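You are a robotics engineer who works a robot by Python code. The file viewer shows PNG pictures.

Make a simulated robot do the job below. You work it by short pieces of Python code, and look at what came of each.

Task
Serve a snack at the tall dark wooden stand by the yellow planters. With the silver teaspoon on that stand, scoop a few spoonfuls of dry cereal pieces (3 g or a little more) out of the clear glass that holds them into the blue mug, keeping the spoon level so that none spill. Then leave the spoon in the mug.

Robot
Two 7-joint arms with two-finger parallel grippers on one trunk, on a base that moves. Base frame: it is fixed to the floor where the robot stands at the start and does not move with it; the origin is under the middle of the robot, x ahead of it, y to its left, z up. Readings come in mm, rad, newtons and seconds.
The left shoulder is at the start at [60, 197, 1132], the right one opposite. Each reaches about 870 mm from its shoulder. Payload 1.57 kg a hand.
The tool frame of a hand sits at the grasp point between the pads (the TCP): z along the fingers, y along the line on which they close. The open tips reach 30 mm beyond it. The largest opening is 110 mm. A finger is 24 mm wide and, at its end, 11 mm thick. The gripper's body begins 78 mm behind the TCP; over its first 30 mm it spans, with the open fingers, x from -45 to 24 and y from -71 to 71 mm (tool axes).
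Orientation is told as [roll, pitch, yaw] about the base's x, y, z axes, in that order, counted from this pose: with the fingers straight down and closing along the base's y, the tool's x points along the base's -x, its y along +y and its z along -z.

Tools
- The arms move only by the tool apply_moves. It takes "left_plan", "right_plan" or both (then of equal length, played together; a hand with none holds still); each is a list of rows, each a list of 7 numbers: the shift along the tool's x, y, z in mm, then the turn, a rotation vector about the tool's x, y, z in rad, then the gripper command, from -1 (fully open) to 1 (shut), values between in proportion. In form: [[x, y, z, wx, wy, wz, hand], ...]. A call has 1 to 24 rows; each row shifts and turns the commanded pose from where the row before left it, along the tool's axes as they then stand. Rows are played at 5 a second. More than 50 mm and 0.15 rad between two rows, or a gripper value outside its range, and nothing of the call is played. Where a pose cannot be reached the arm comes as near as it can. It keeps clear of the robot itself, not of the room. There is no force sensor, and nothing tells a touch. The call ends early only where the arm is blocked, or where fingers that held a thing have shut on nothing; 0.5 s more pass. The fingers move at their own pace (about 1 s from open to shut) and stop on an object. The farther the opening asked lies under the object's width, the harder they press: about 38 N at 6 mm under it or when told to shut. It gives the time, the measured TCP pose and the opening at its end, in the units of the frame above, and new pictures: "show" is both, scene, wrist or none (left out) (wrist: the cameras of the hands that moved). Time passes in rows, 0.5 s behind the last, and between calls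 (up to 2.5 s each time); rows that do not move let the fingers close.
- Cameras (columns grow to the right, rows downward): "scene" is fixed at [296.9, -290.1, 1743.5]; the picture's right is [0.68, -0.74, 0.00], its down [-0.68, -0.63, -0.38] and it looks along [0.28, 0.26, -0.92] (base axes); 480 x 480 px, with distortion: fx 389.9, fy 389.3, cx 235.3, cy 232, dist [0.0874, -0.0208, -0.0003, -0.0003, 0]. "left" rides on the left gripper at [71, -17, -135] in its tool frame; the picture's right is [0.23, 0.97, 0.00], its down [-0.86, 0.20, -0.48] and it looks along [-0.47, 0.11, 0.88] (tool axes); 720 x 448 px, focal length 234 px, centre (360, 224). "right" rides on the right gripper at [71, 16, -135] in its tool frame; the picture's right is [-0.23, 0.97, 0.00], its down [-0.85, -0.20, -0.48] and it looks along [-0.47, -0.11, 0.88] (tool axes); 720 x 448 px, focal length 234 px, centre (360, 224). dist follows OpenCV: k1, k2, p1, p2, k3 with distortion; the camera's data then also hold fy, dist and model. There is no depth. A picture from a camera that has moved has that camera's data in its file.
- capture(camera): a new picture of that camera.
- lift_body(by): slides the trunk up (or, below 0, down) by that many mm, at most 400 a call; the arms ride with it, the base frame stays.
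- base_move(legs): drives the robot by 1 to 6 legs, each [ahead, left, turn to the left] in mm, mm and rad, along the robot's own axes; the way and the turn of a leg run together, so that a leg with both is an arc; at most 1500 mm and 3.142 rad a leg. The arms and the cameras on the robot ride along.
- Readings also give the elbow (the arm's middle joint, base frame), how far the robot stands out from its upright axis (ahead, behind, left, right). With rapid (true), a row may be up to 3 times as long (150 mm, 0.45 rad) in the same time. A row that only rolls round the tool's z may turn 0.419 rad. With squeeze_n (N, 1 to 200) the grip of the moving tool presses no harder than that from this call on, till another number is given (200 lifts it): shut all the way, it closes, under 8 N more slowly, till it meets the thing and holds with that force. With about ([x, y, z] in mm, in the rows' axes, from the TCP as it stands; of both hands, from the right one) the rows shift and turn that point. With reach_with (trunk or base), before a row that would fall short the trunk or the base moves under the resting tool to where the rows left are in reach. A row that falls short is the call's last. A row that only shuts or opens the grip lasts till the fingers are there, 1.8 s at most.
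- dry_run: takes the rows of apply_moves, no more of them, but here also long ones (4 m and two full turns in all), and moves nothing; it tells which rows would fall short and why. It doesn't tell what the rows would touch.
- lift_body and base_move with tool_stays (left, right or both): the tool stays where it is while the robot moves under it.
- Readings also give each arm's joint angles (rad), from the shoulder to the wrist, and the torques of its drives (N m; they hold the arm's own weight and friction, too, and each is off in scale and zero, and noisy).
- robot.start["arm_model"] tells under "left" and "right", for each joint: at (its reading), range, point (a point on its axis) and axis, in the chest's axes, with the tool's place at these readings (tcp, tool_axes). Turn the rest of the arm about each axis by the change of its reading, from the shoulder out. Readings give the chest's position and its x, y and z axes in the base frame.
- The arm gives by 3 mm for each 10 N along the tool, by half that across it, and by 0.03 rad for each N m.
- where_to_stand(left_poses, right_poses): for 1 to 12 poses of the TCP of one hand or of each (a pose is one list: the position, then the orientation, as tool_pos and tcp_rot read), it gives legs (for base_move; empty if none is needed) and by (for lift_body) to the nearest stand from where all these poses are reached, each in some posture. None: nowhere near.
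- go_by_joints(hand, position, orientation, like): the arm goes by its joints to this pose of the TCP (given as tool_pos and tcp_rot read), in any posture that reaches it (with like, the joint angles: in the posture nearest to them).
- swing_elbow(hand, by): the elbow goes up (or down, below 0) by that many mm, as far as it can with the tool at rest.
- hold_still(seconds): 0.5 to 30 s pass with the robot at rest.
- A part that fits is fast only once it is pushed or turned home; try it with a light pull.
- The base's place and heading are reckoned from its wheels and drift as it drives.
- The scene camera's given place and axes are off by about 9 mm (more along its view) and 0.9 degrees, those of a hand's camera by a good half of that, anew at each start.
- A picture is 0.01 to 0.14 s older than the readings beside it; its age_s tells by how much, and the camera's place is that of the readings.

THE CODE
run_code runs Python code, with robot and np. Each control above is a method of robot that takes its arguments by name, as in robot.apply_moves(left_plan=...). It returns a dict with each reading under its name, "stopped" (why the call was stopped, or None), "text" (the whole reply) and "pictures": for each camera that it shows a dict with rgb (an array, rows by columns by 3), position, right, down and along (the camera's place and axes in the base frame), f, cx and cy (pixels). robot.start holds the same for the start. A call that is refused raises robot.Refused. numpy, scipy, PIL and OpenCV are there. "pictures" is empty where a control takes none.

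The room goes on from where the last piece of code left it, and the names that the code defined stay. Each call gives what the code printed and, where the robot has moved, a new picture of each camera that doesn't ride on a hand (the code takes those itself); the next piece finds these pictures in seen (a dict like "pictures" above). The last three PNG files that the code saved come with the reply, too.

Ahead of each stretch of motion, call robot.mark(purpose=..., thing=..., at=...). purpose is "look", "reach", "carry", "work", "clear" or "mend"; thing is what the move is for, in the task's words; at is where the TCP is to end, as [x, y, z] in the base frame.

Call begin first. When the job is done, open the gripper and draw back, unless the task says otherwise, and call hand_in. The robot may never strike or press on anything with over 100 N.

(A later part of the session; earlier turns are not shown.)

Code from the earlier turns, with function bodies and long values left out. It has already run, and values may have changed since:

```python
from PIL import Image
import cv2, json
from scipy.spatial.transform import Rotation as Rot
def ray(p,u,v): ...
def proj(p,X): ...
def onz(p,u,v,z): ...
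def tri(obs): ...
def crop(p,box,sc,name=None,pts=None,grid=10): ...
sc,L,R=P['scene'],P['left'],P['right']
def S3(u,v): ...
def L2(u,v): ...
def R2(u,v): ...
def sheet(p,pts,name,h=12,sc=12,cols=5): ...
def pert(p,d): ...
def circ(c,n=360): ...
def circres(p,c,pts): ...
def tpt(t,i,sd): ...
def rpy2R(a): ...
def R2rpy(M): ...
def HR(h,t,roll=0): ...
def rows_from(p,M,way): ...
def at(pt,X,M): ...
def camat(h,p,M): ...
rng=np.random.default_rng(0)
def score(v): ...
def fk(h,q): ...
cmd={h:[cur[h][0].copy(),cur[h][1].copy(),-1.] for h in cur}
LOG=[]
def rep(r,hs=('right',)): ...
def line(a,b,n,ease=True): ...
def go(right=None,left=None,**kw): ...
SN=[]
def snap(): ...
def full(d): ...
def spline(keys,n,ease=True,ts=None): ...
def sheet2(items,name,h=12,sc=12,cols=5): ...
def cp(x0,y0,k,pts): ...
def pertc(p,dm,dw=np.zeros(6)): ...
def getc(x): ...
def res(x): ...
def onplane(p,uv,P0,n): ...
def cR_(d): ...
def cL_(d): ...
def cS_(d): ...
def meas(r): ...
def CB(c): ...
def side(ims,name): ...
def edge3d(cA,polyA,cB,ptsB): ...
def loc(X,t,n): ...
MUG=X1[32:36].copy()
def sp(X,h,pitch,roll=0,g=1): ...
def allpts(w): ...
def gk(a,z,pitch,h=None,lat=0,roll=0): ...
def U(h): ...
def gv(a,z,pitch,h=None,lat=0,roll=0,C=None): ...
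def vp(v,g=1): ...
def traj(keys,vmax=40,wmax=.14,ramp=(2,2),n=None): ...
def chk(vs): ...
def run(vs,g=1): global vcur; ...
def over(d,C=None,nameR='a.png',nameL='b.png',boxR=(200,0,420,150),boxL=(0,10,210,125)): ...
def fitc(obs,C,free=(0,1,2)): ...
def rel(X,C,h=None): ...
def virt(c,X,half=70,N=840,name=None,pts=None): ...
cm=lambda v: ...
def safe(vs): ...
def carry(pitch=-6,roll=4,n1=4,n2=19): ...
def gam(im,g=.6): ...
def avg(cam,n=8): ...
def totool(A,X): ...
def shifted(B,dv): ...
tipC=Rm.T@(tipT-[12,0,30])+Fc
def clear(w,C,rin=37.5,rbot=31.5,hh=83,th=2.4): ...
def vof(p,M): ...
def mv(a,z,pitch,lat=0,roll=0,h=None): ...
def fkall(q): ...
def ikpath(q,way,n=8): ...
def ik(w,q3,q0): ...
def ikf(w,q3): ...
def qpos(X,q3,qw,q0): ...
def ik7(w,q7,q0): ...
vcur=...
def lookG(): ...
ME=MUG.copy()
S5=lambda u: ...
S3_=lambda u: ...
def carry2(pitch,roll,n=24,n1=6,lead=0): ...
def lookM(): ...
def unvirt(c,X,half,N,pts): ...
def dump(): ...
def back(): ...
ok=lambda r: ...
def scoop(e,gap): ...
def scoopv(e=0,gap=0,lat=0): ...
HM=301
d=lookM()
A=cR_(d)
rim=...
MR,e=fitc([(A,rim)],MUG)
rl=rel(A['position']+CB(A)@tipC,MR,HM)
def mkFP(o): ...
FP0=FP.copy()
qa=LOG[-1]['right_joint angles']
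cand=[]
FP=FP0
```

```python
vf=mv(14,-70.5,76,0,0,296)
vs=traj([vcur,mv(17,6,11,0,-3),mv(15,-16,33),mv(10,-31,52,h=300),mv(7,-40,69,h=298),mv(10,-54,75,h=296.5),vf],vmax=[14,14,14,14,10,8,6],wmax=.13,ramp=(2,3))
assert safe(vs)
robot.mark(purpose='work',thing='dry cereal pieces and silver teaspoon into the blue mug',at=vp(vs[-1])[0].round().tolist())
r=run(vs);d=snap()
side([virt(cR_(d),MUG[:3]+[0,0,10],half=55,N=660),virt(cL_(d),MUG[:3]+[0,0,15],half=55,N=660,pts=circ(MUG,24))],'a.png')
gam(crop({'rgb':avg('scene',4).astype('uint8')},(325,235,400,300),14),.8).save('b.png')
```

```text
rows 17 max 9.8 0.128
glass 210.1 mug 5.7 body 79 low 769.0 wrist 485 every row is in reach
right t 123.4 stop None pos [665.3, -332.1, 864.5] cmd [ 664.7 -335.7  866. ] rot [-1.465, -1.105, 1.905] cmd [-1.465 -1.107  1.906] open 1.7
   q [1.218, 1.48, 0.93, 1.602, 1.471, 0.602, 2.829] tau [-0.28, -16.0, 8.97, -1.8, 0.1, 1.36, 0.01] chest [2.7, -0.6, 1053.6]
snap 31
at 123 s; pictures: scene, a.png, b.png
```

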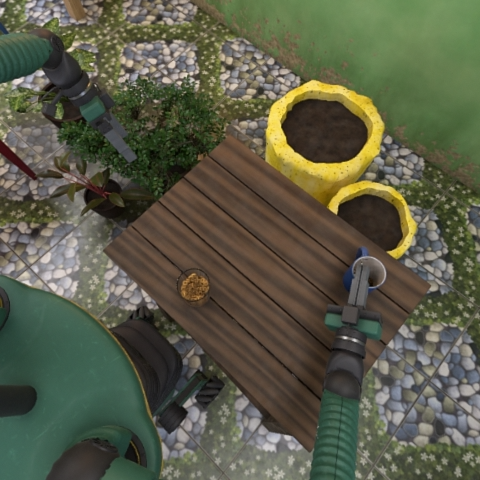

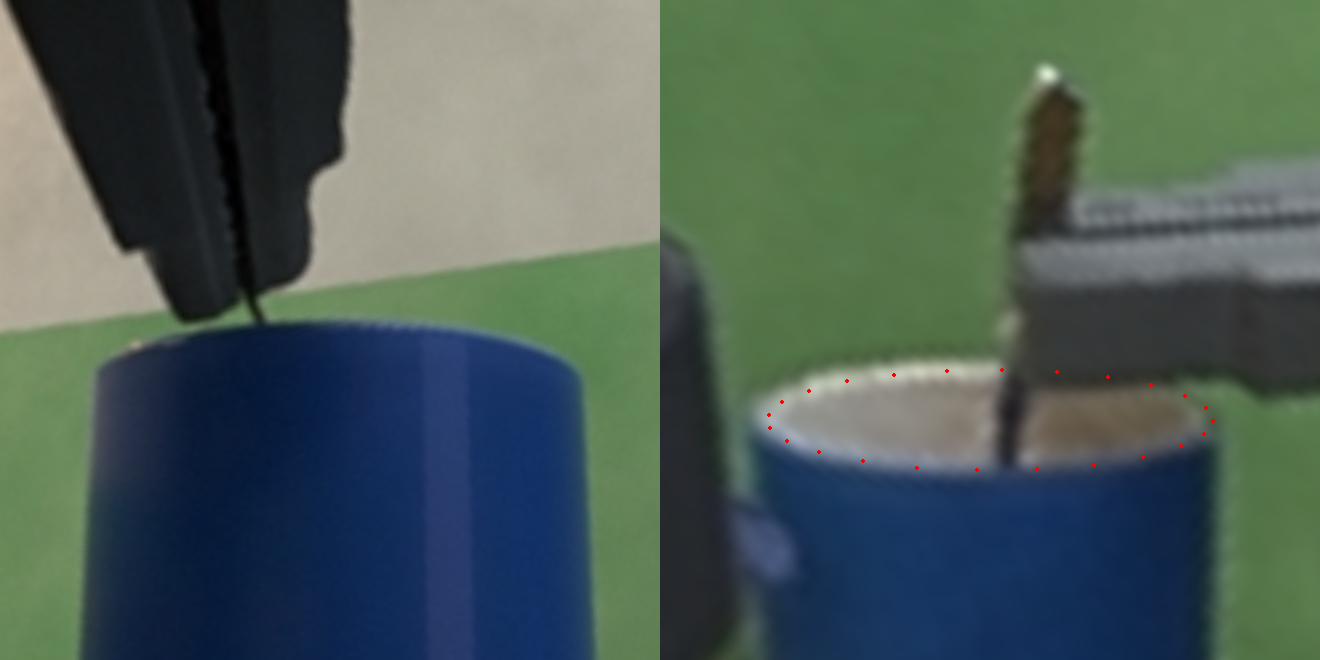

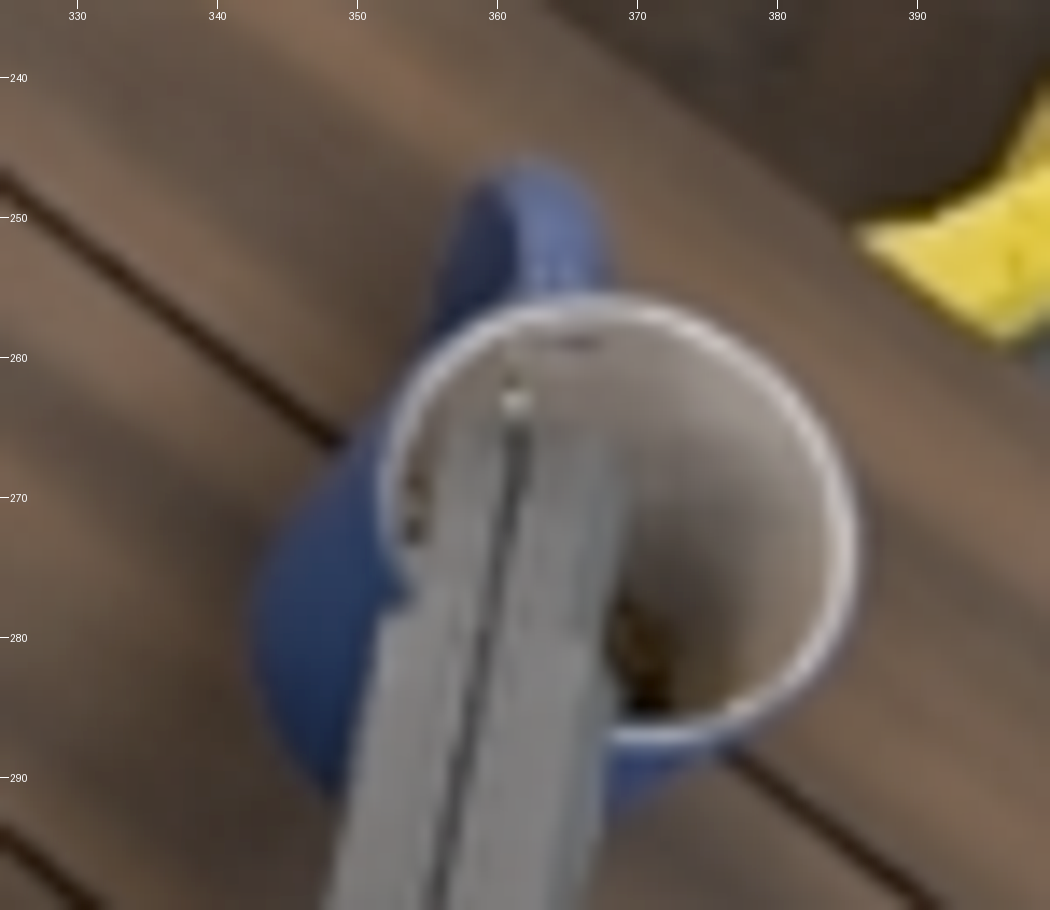

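```python
p,M=cmd['right'][:2];u=U(296);zb=-M[:,2];up=np.array([0,0,1.])
way=[(p,M,.745)]+[(p-a*u+b*zb+c*up,M,g_) for a,b,c,g_ in[(4,0,3,.745),(11,0,6,.745),(17,3,8,.745),(19,14,11,.745),(19,35,22,.745),(19,65,42,.4),(19,95,66,-.1),(19,120,86,-.6),(19,134,97,-1),(19,138,100,-1)]]
dr=robot.dry_run(right_plan=rows_from(p,M,way))['text'];print(dr)
assert 'every' in dr
robot.mark(purpose='clear',thing='silver teaspoon',at=way[-1][0].round().tolist())
r=go(right=way);d=snap()
side([virt(cR_(d),MUG[:3]+[0,0,10],half=60,N=660),virt(cL_(d),MUG[:3]+[0,0,5],half=60,N=660,pts=circ(MUG,24))],'a.png')
im=avg('scene',6)
gam(crop({'rgb':im.astype('uint8')},(325,235,400,300),14),.8).save('b.png')
crop({'rgb':im.astype('uint8')},(95,125,445,460),4,'c.png',grid=20)
```

```text
every row is in reach
right t 126.4 stop None pos [532.1, -373.3, 972.4] cmd [ 531.  -376.1  972.5] rot [-1.466, -1.108, 1.908] cmd [-1.465 -1.107  1.906] open 109.3
   q [1.653, 1.096, 0.988, 2.061, 1.4, 0.696, 2.981] tau [0.28, -11.76, 8.17, -2.1, 0.29, 1.21, 0.0] chest [2.2, -0.7, 1053.6]
snap 32
at 126 s; pictures: scene, a.png, b.png, c.png
```

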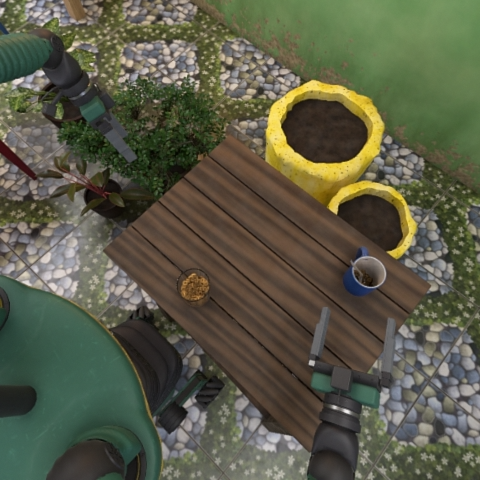

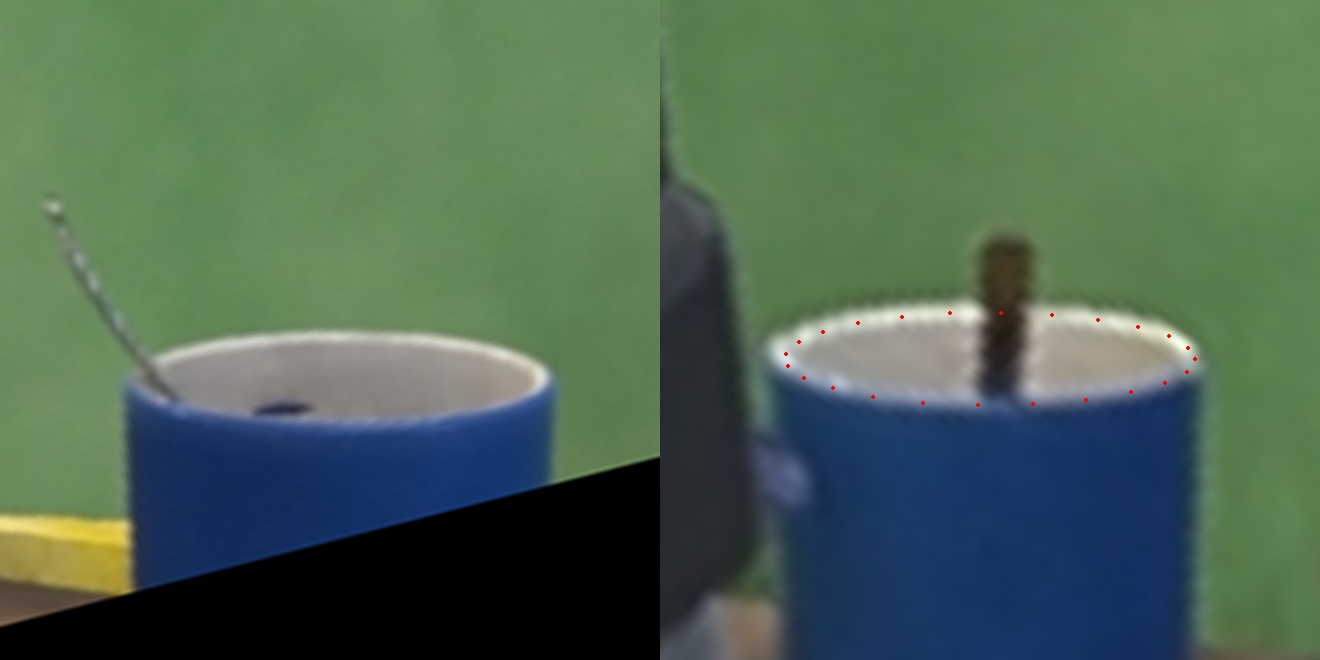

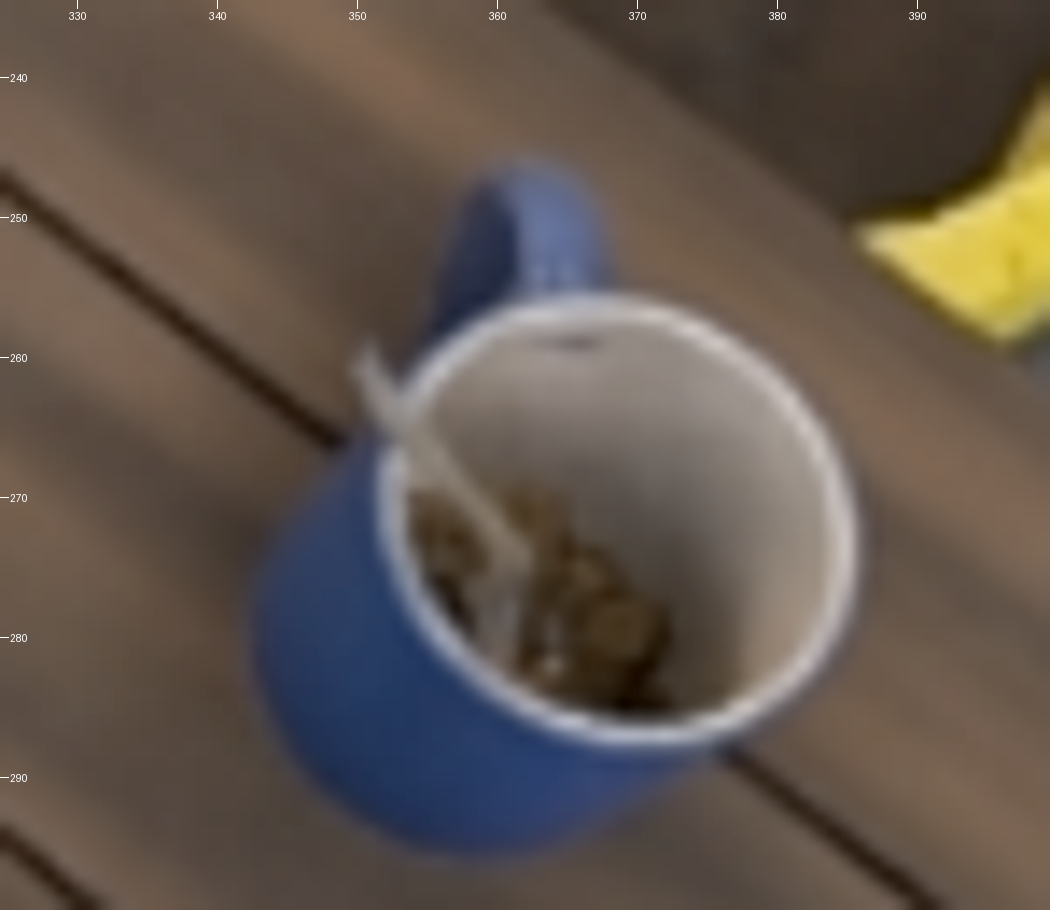

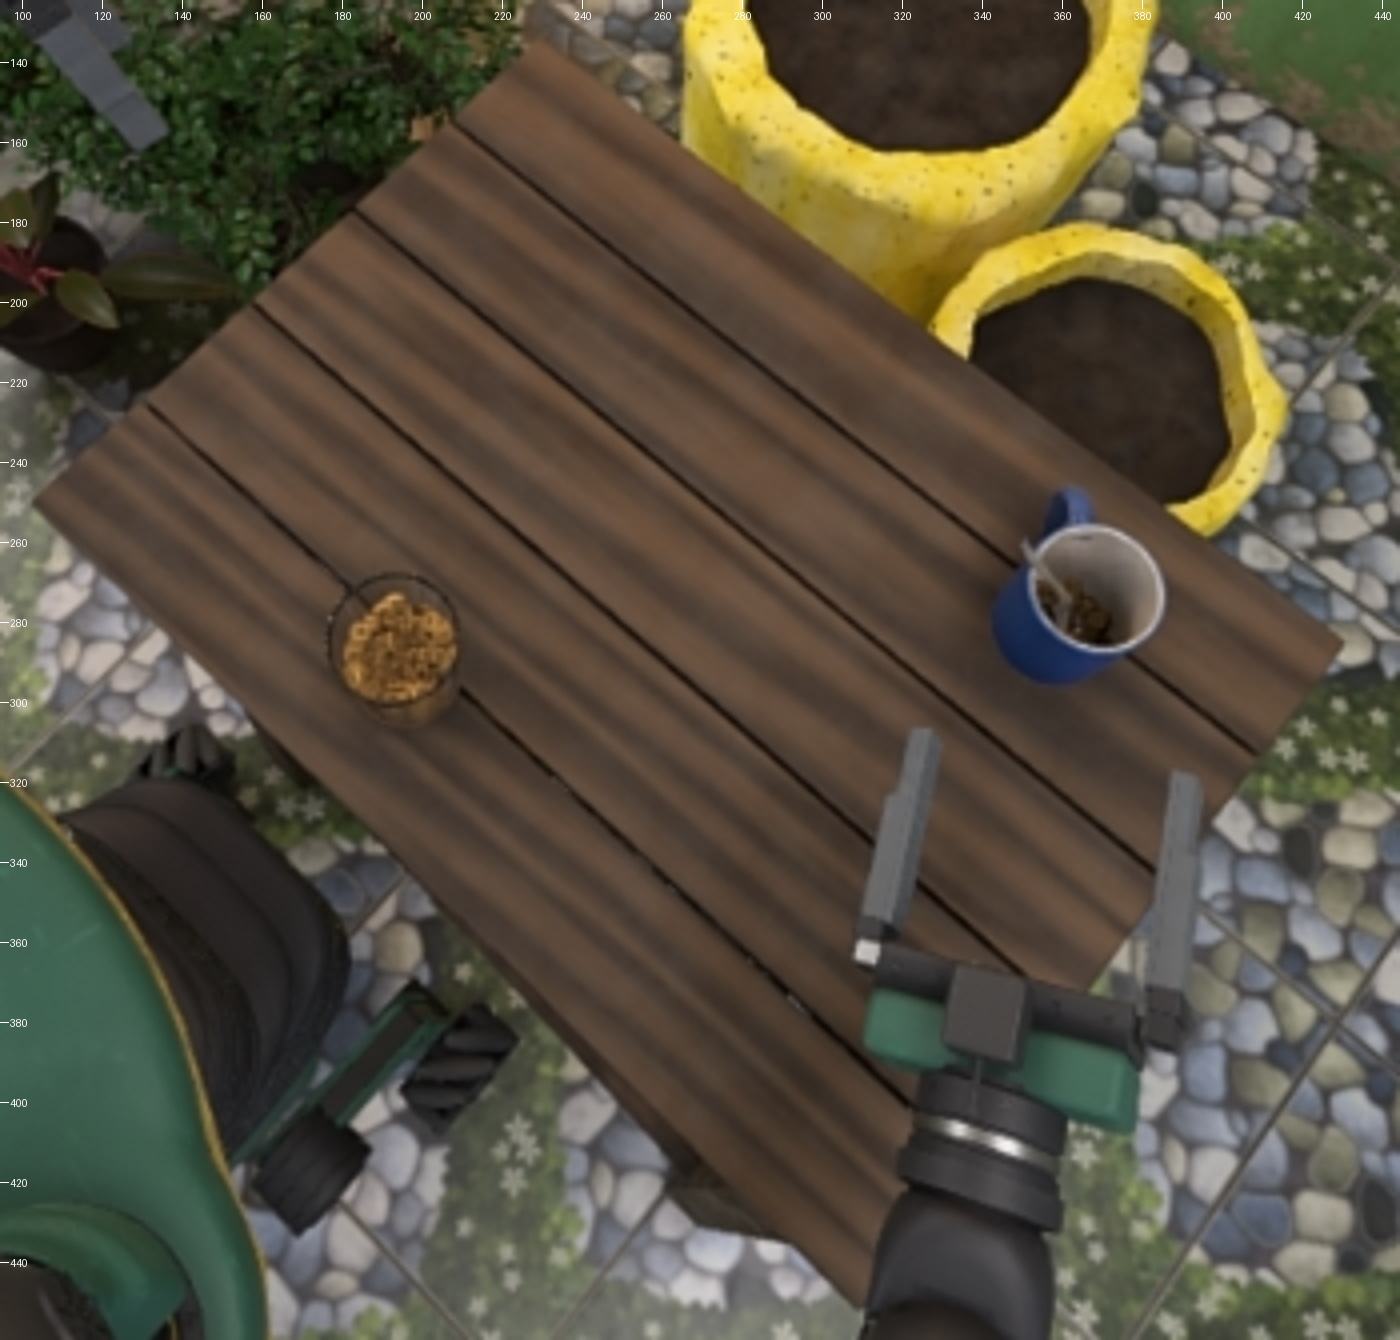

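```python
def dif(a,ref):
    ref=ref.astype(float);gain=np.median((ref+1)/(a+1),axis=(0,1));return np.abs(cv2.GaussianBlur(a*gain-ref,(0,0),.8)).max(2)
df=np.minimum(dif(im,SN[1]['scene']['rgb']),dif(im,sc['rgb']))
Image.fromarray(np.clip(df*8,0,255).astype('uint8')).resize((1100,1100)).save('c.png')
crop(d['left'],(40,0,400,280),4,'a.png',grid=0)
```

```text
at 126 s; pictures: c.png, a.png
```

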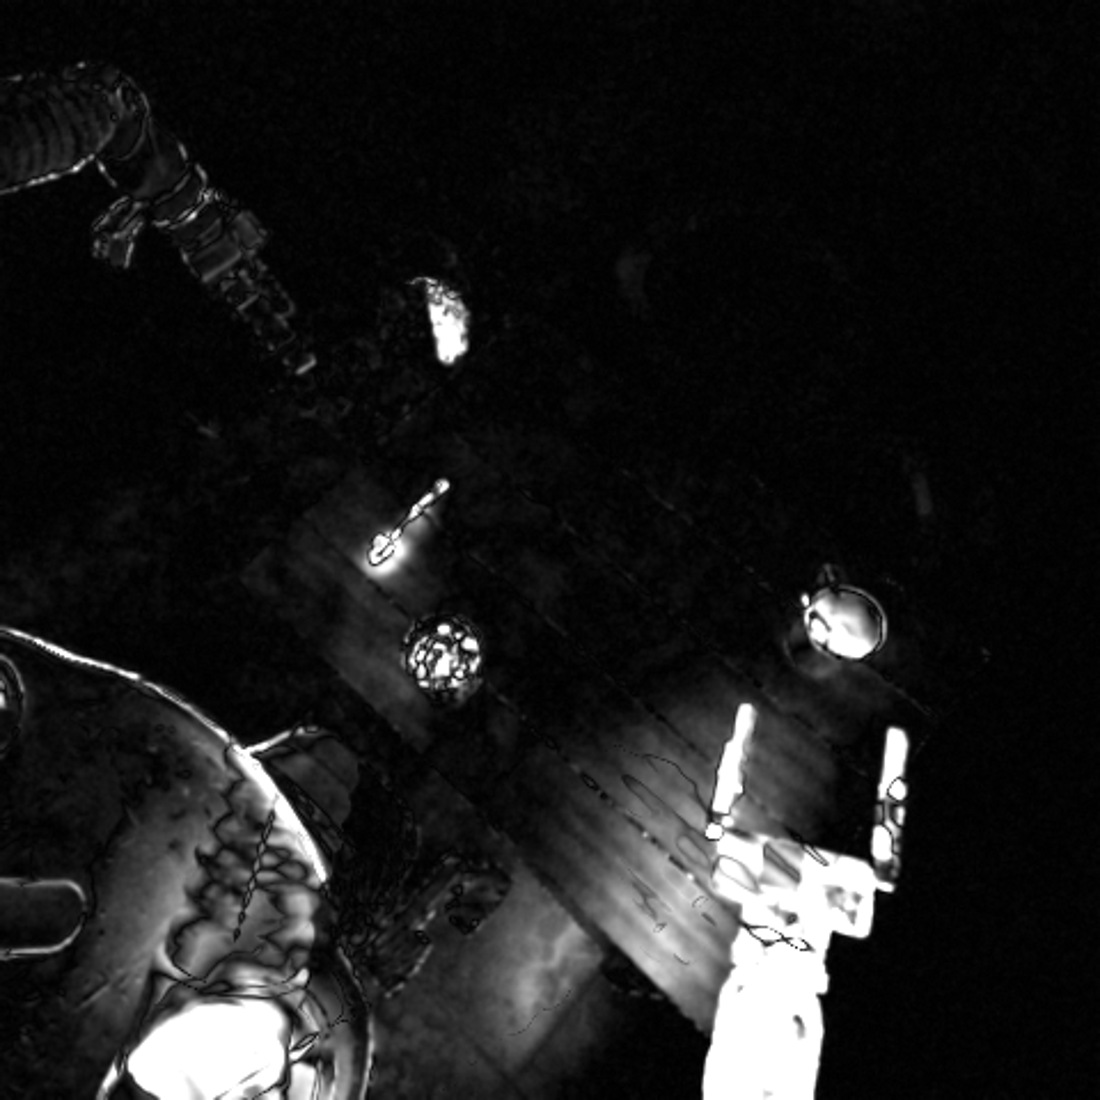

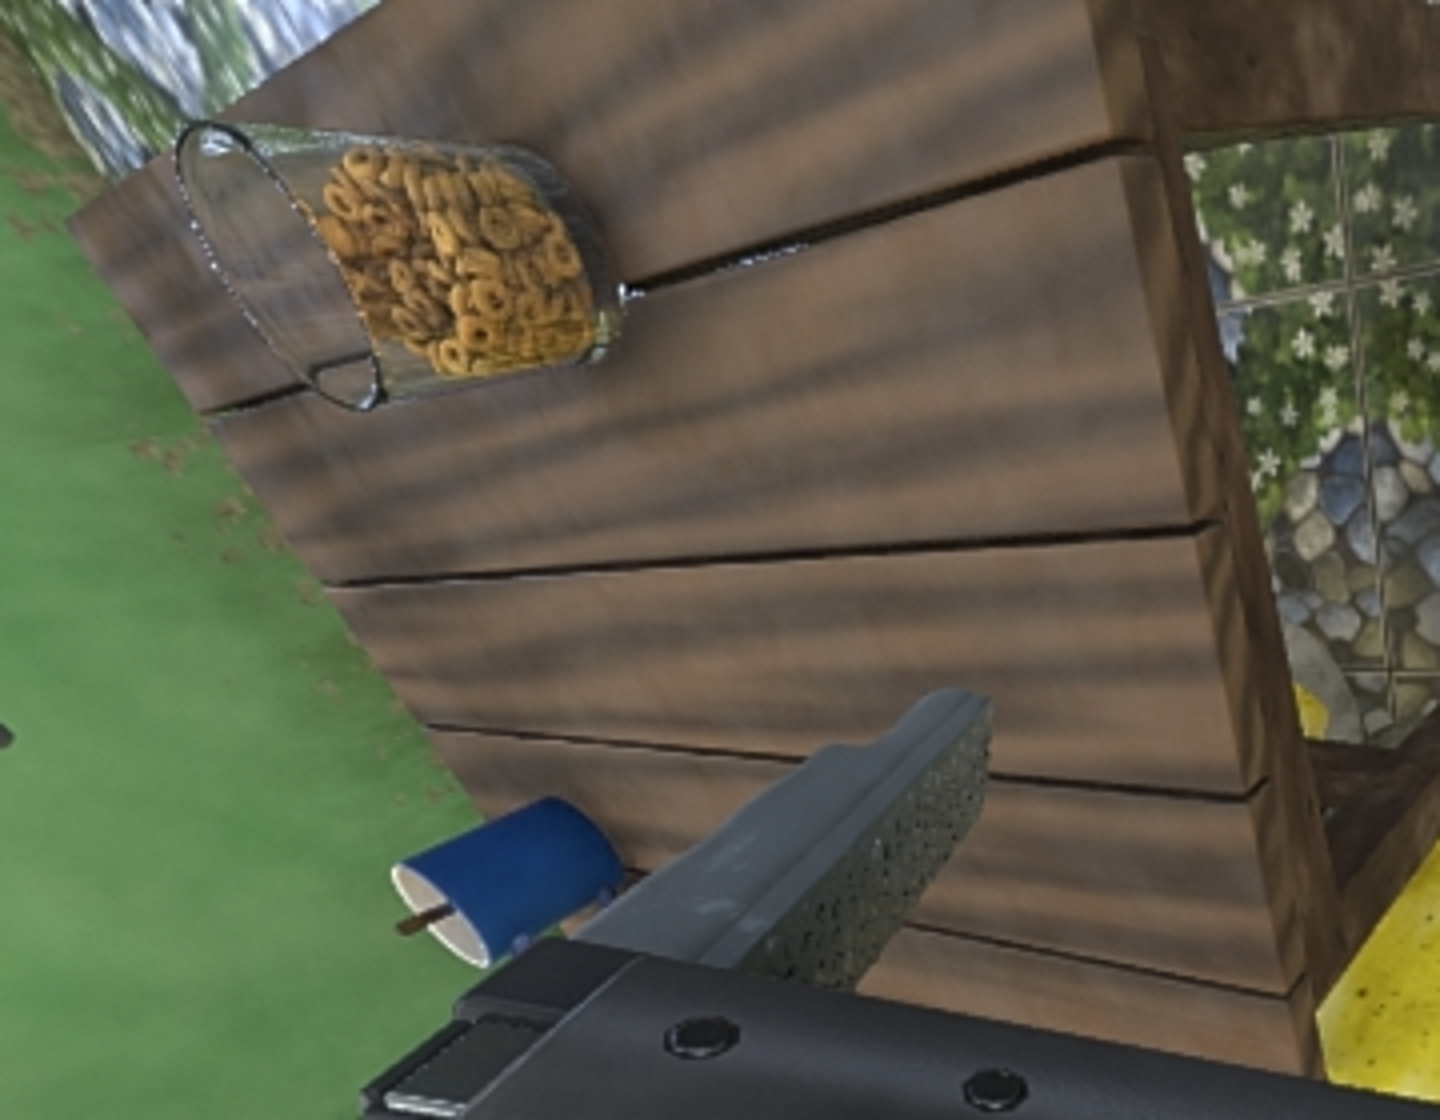

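Request:
hand_in()

```text
Handed in.
```

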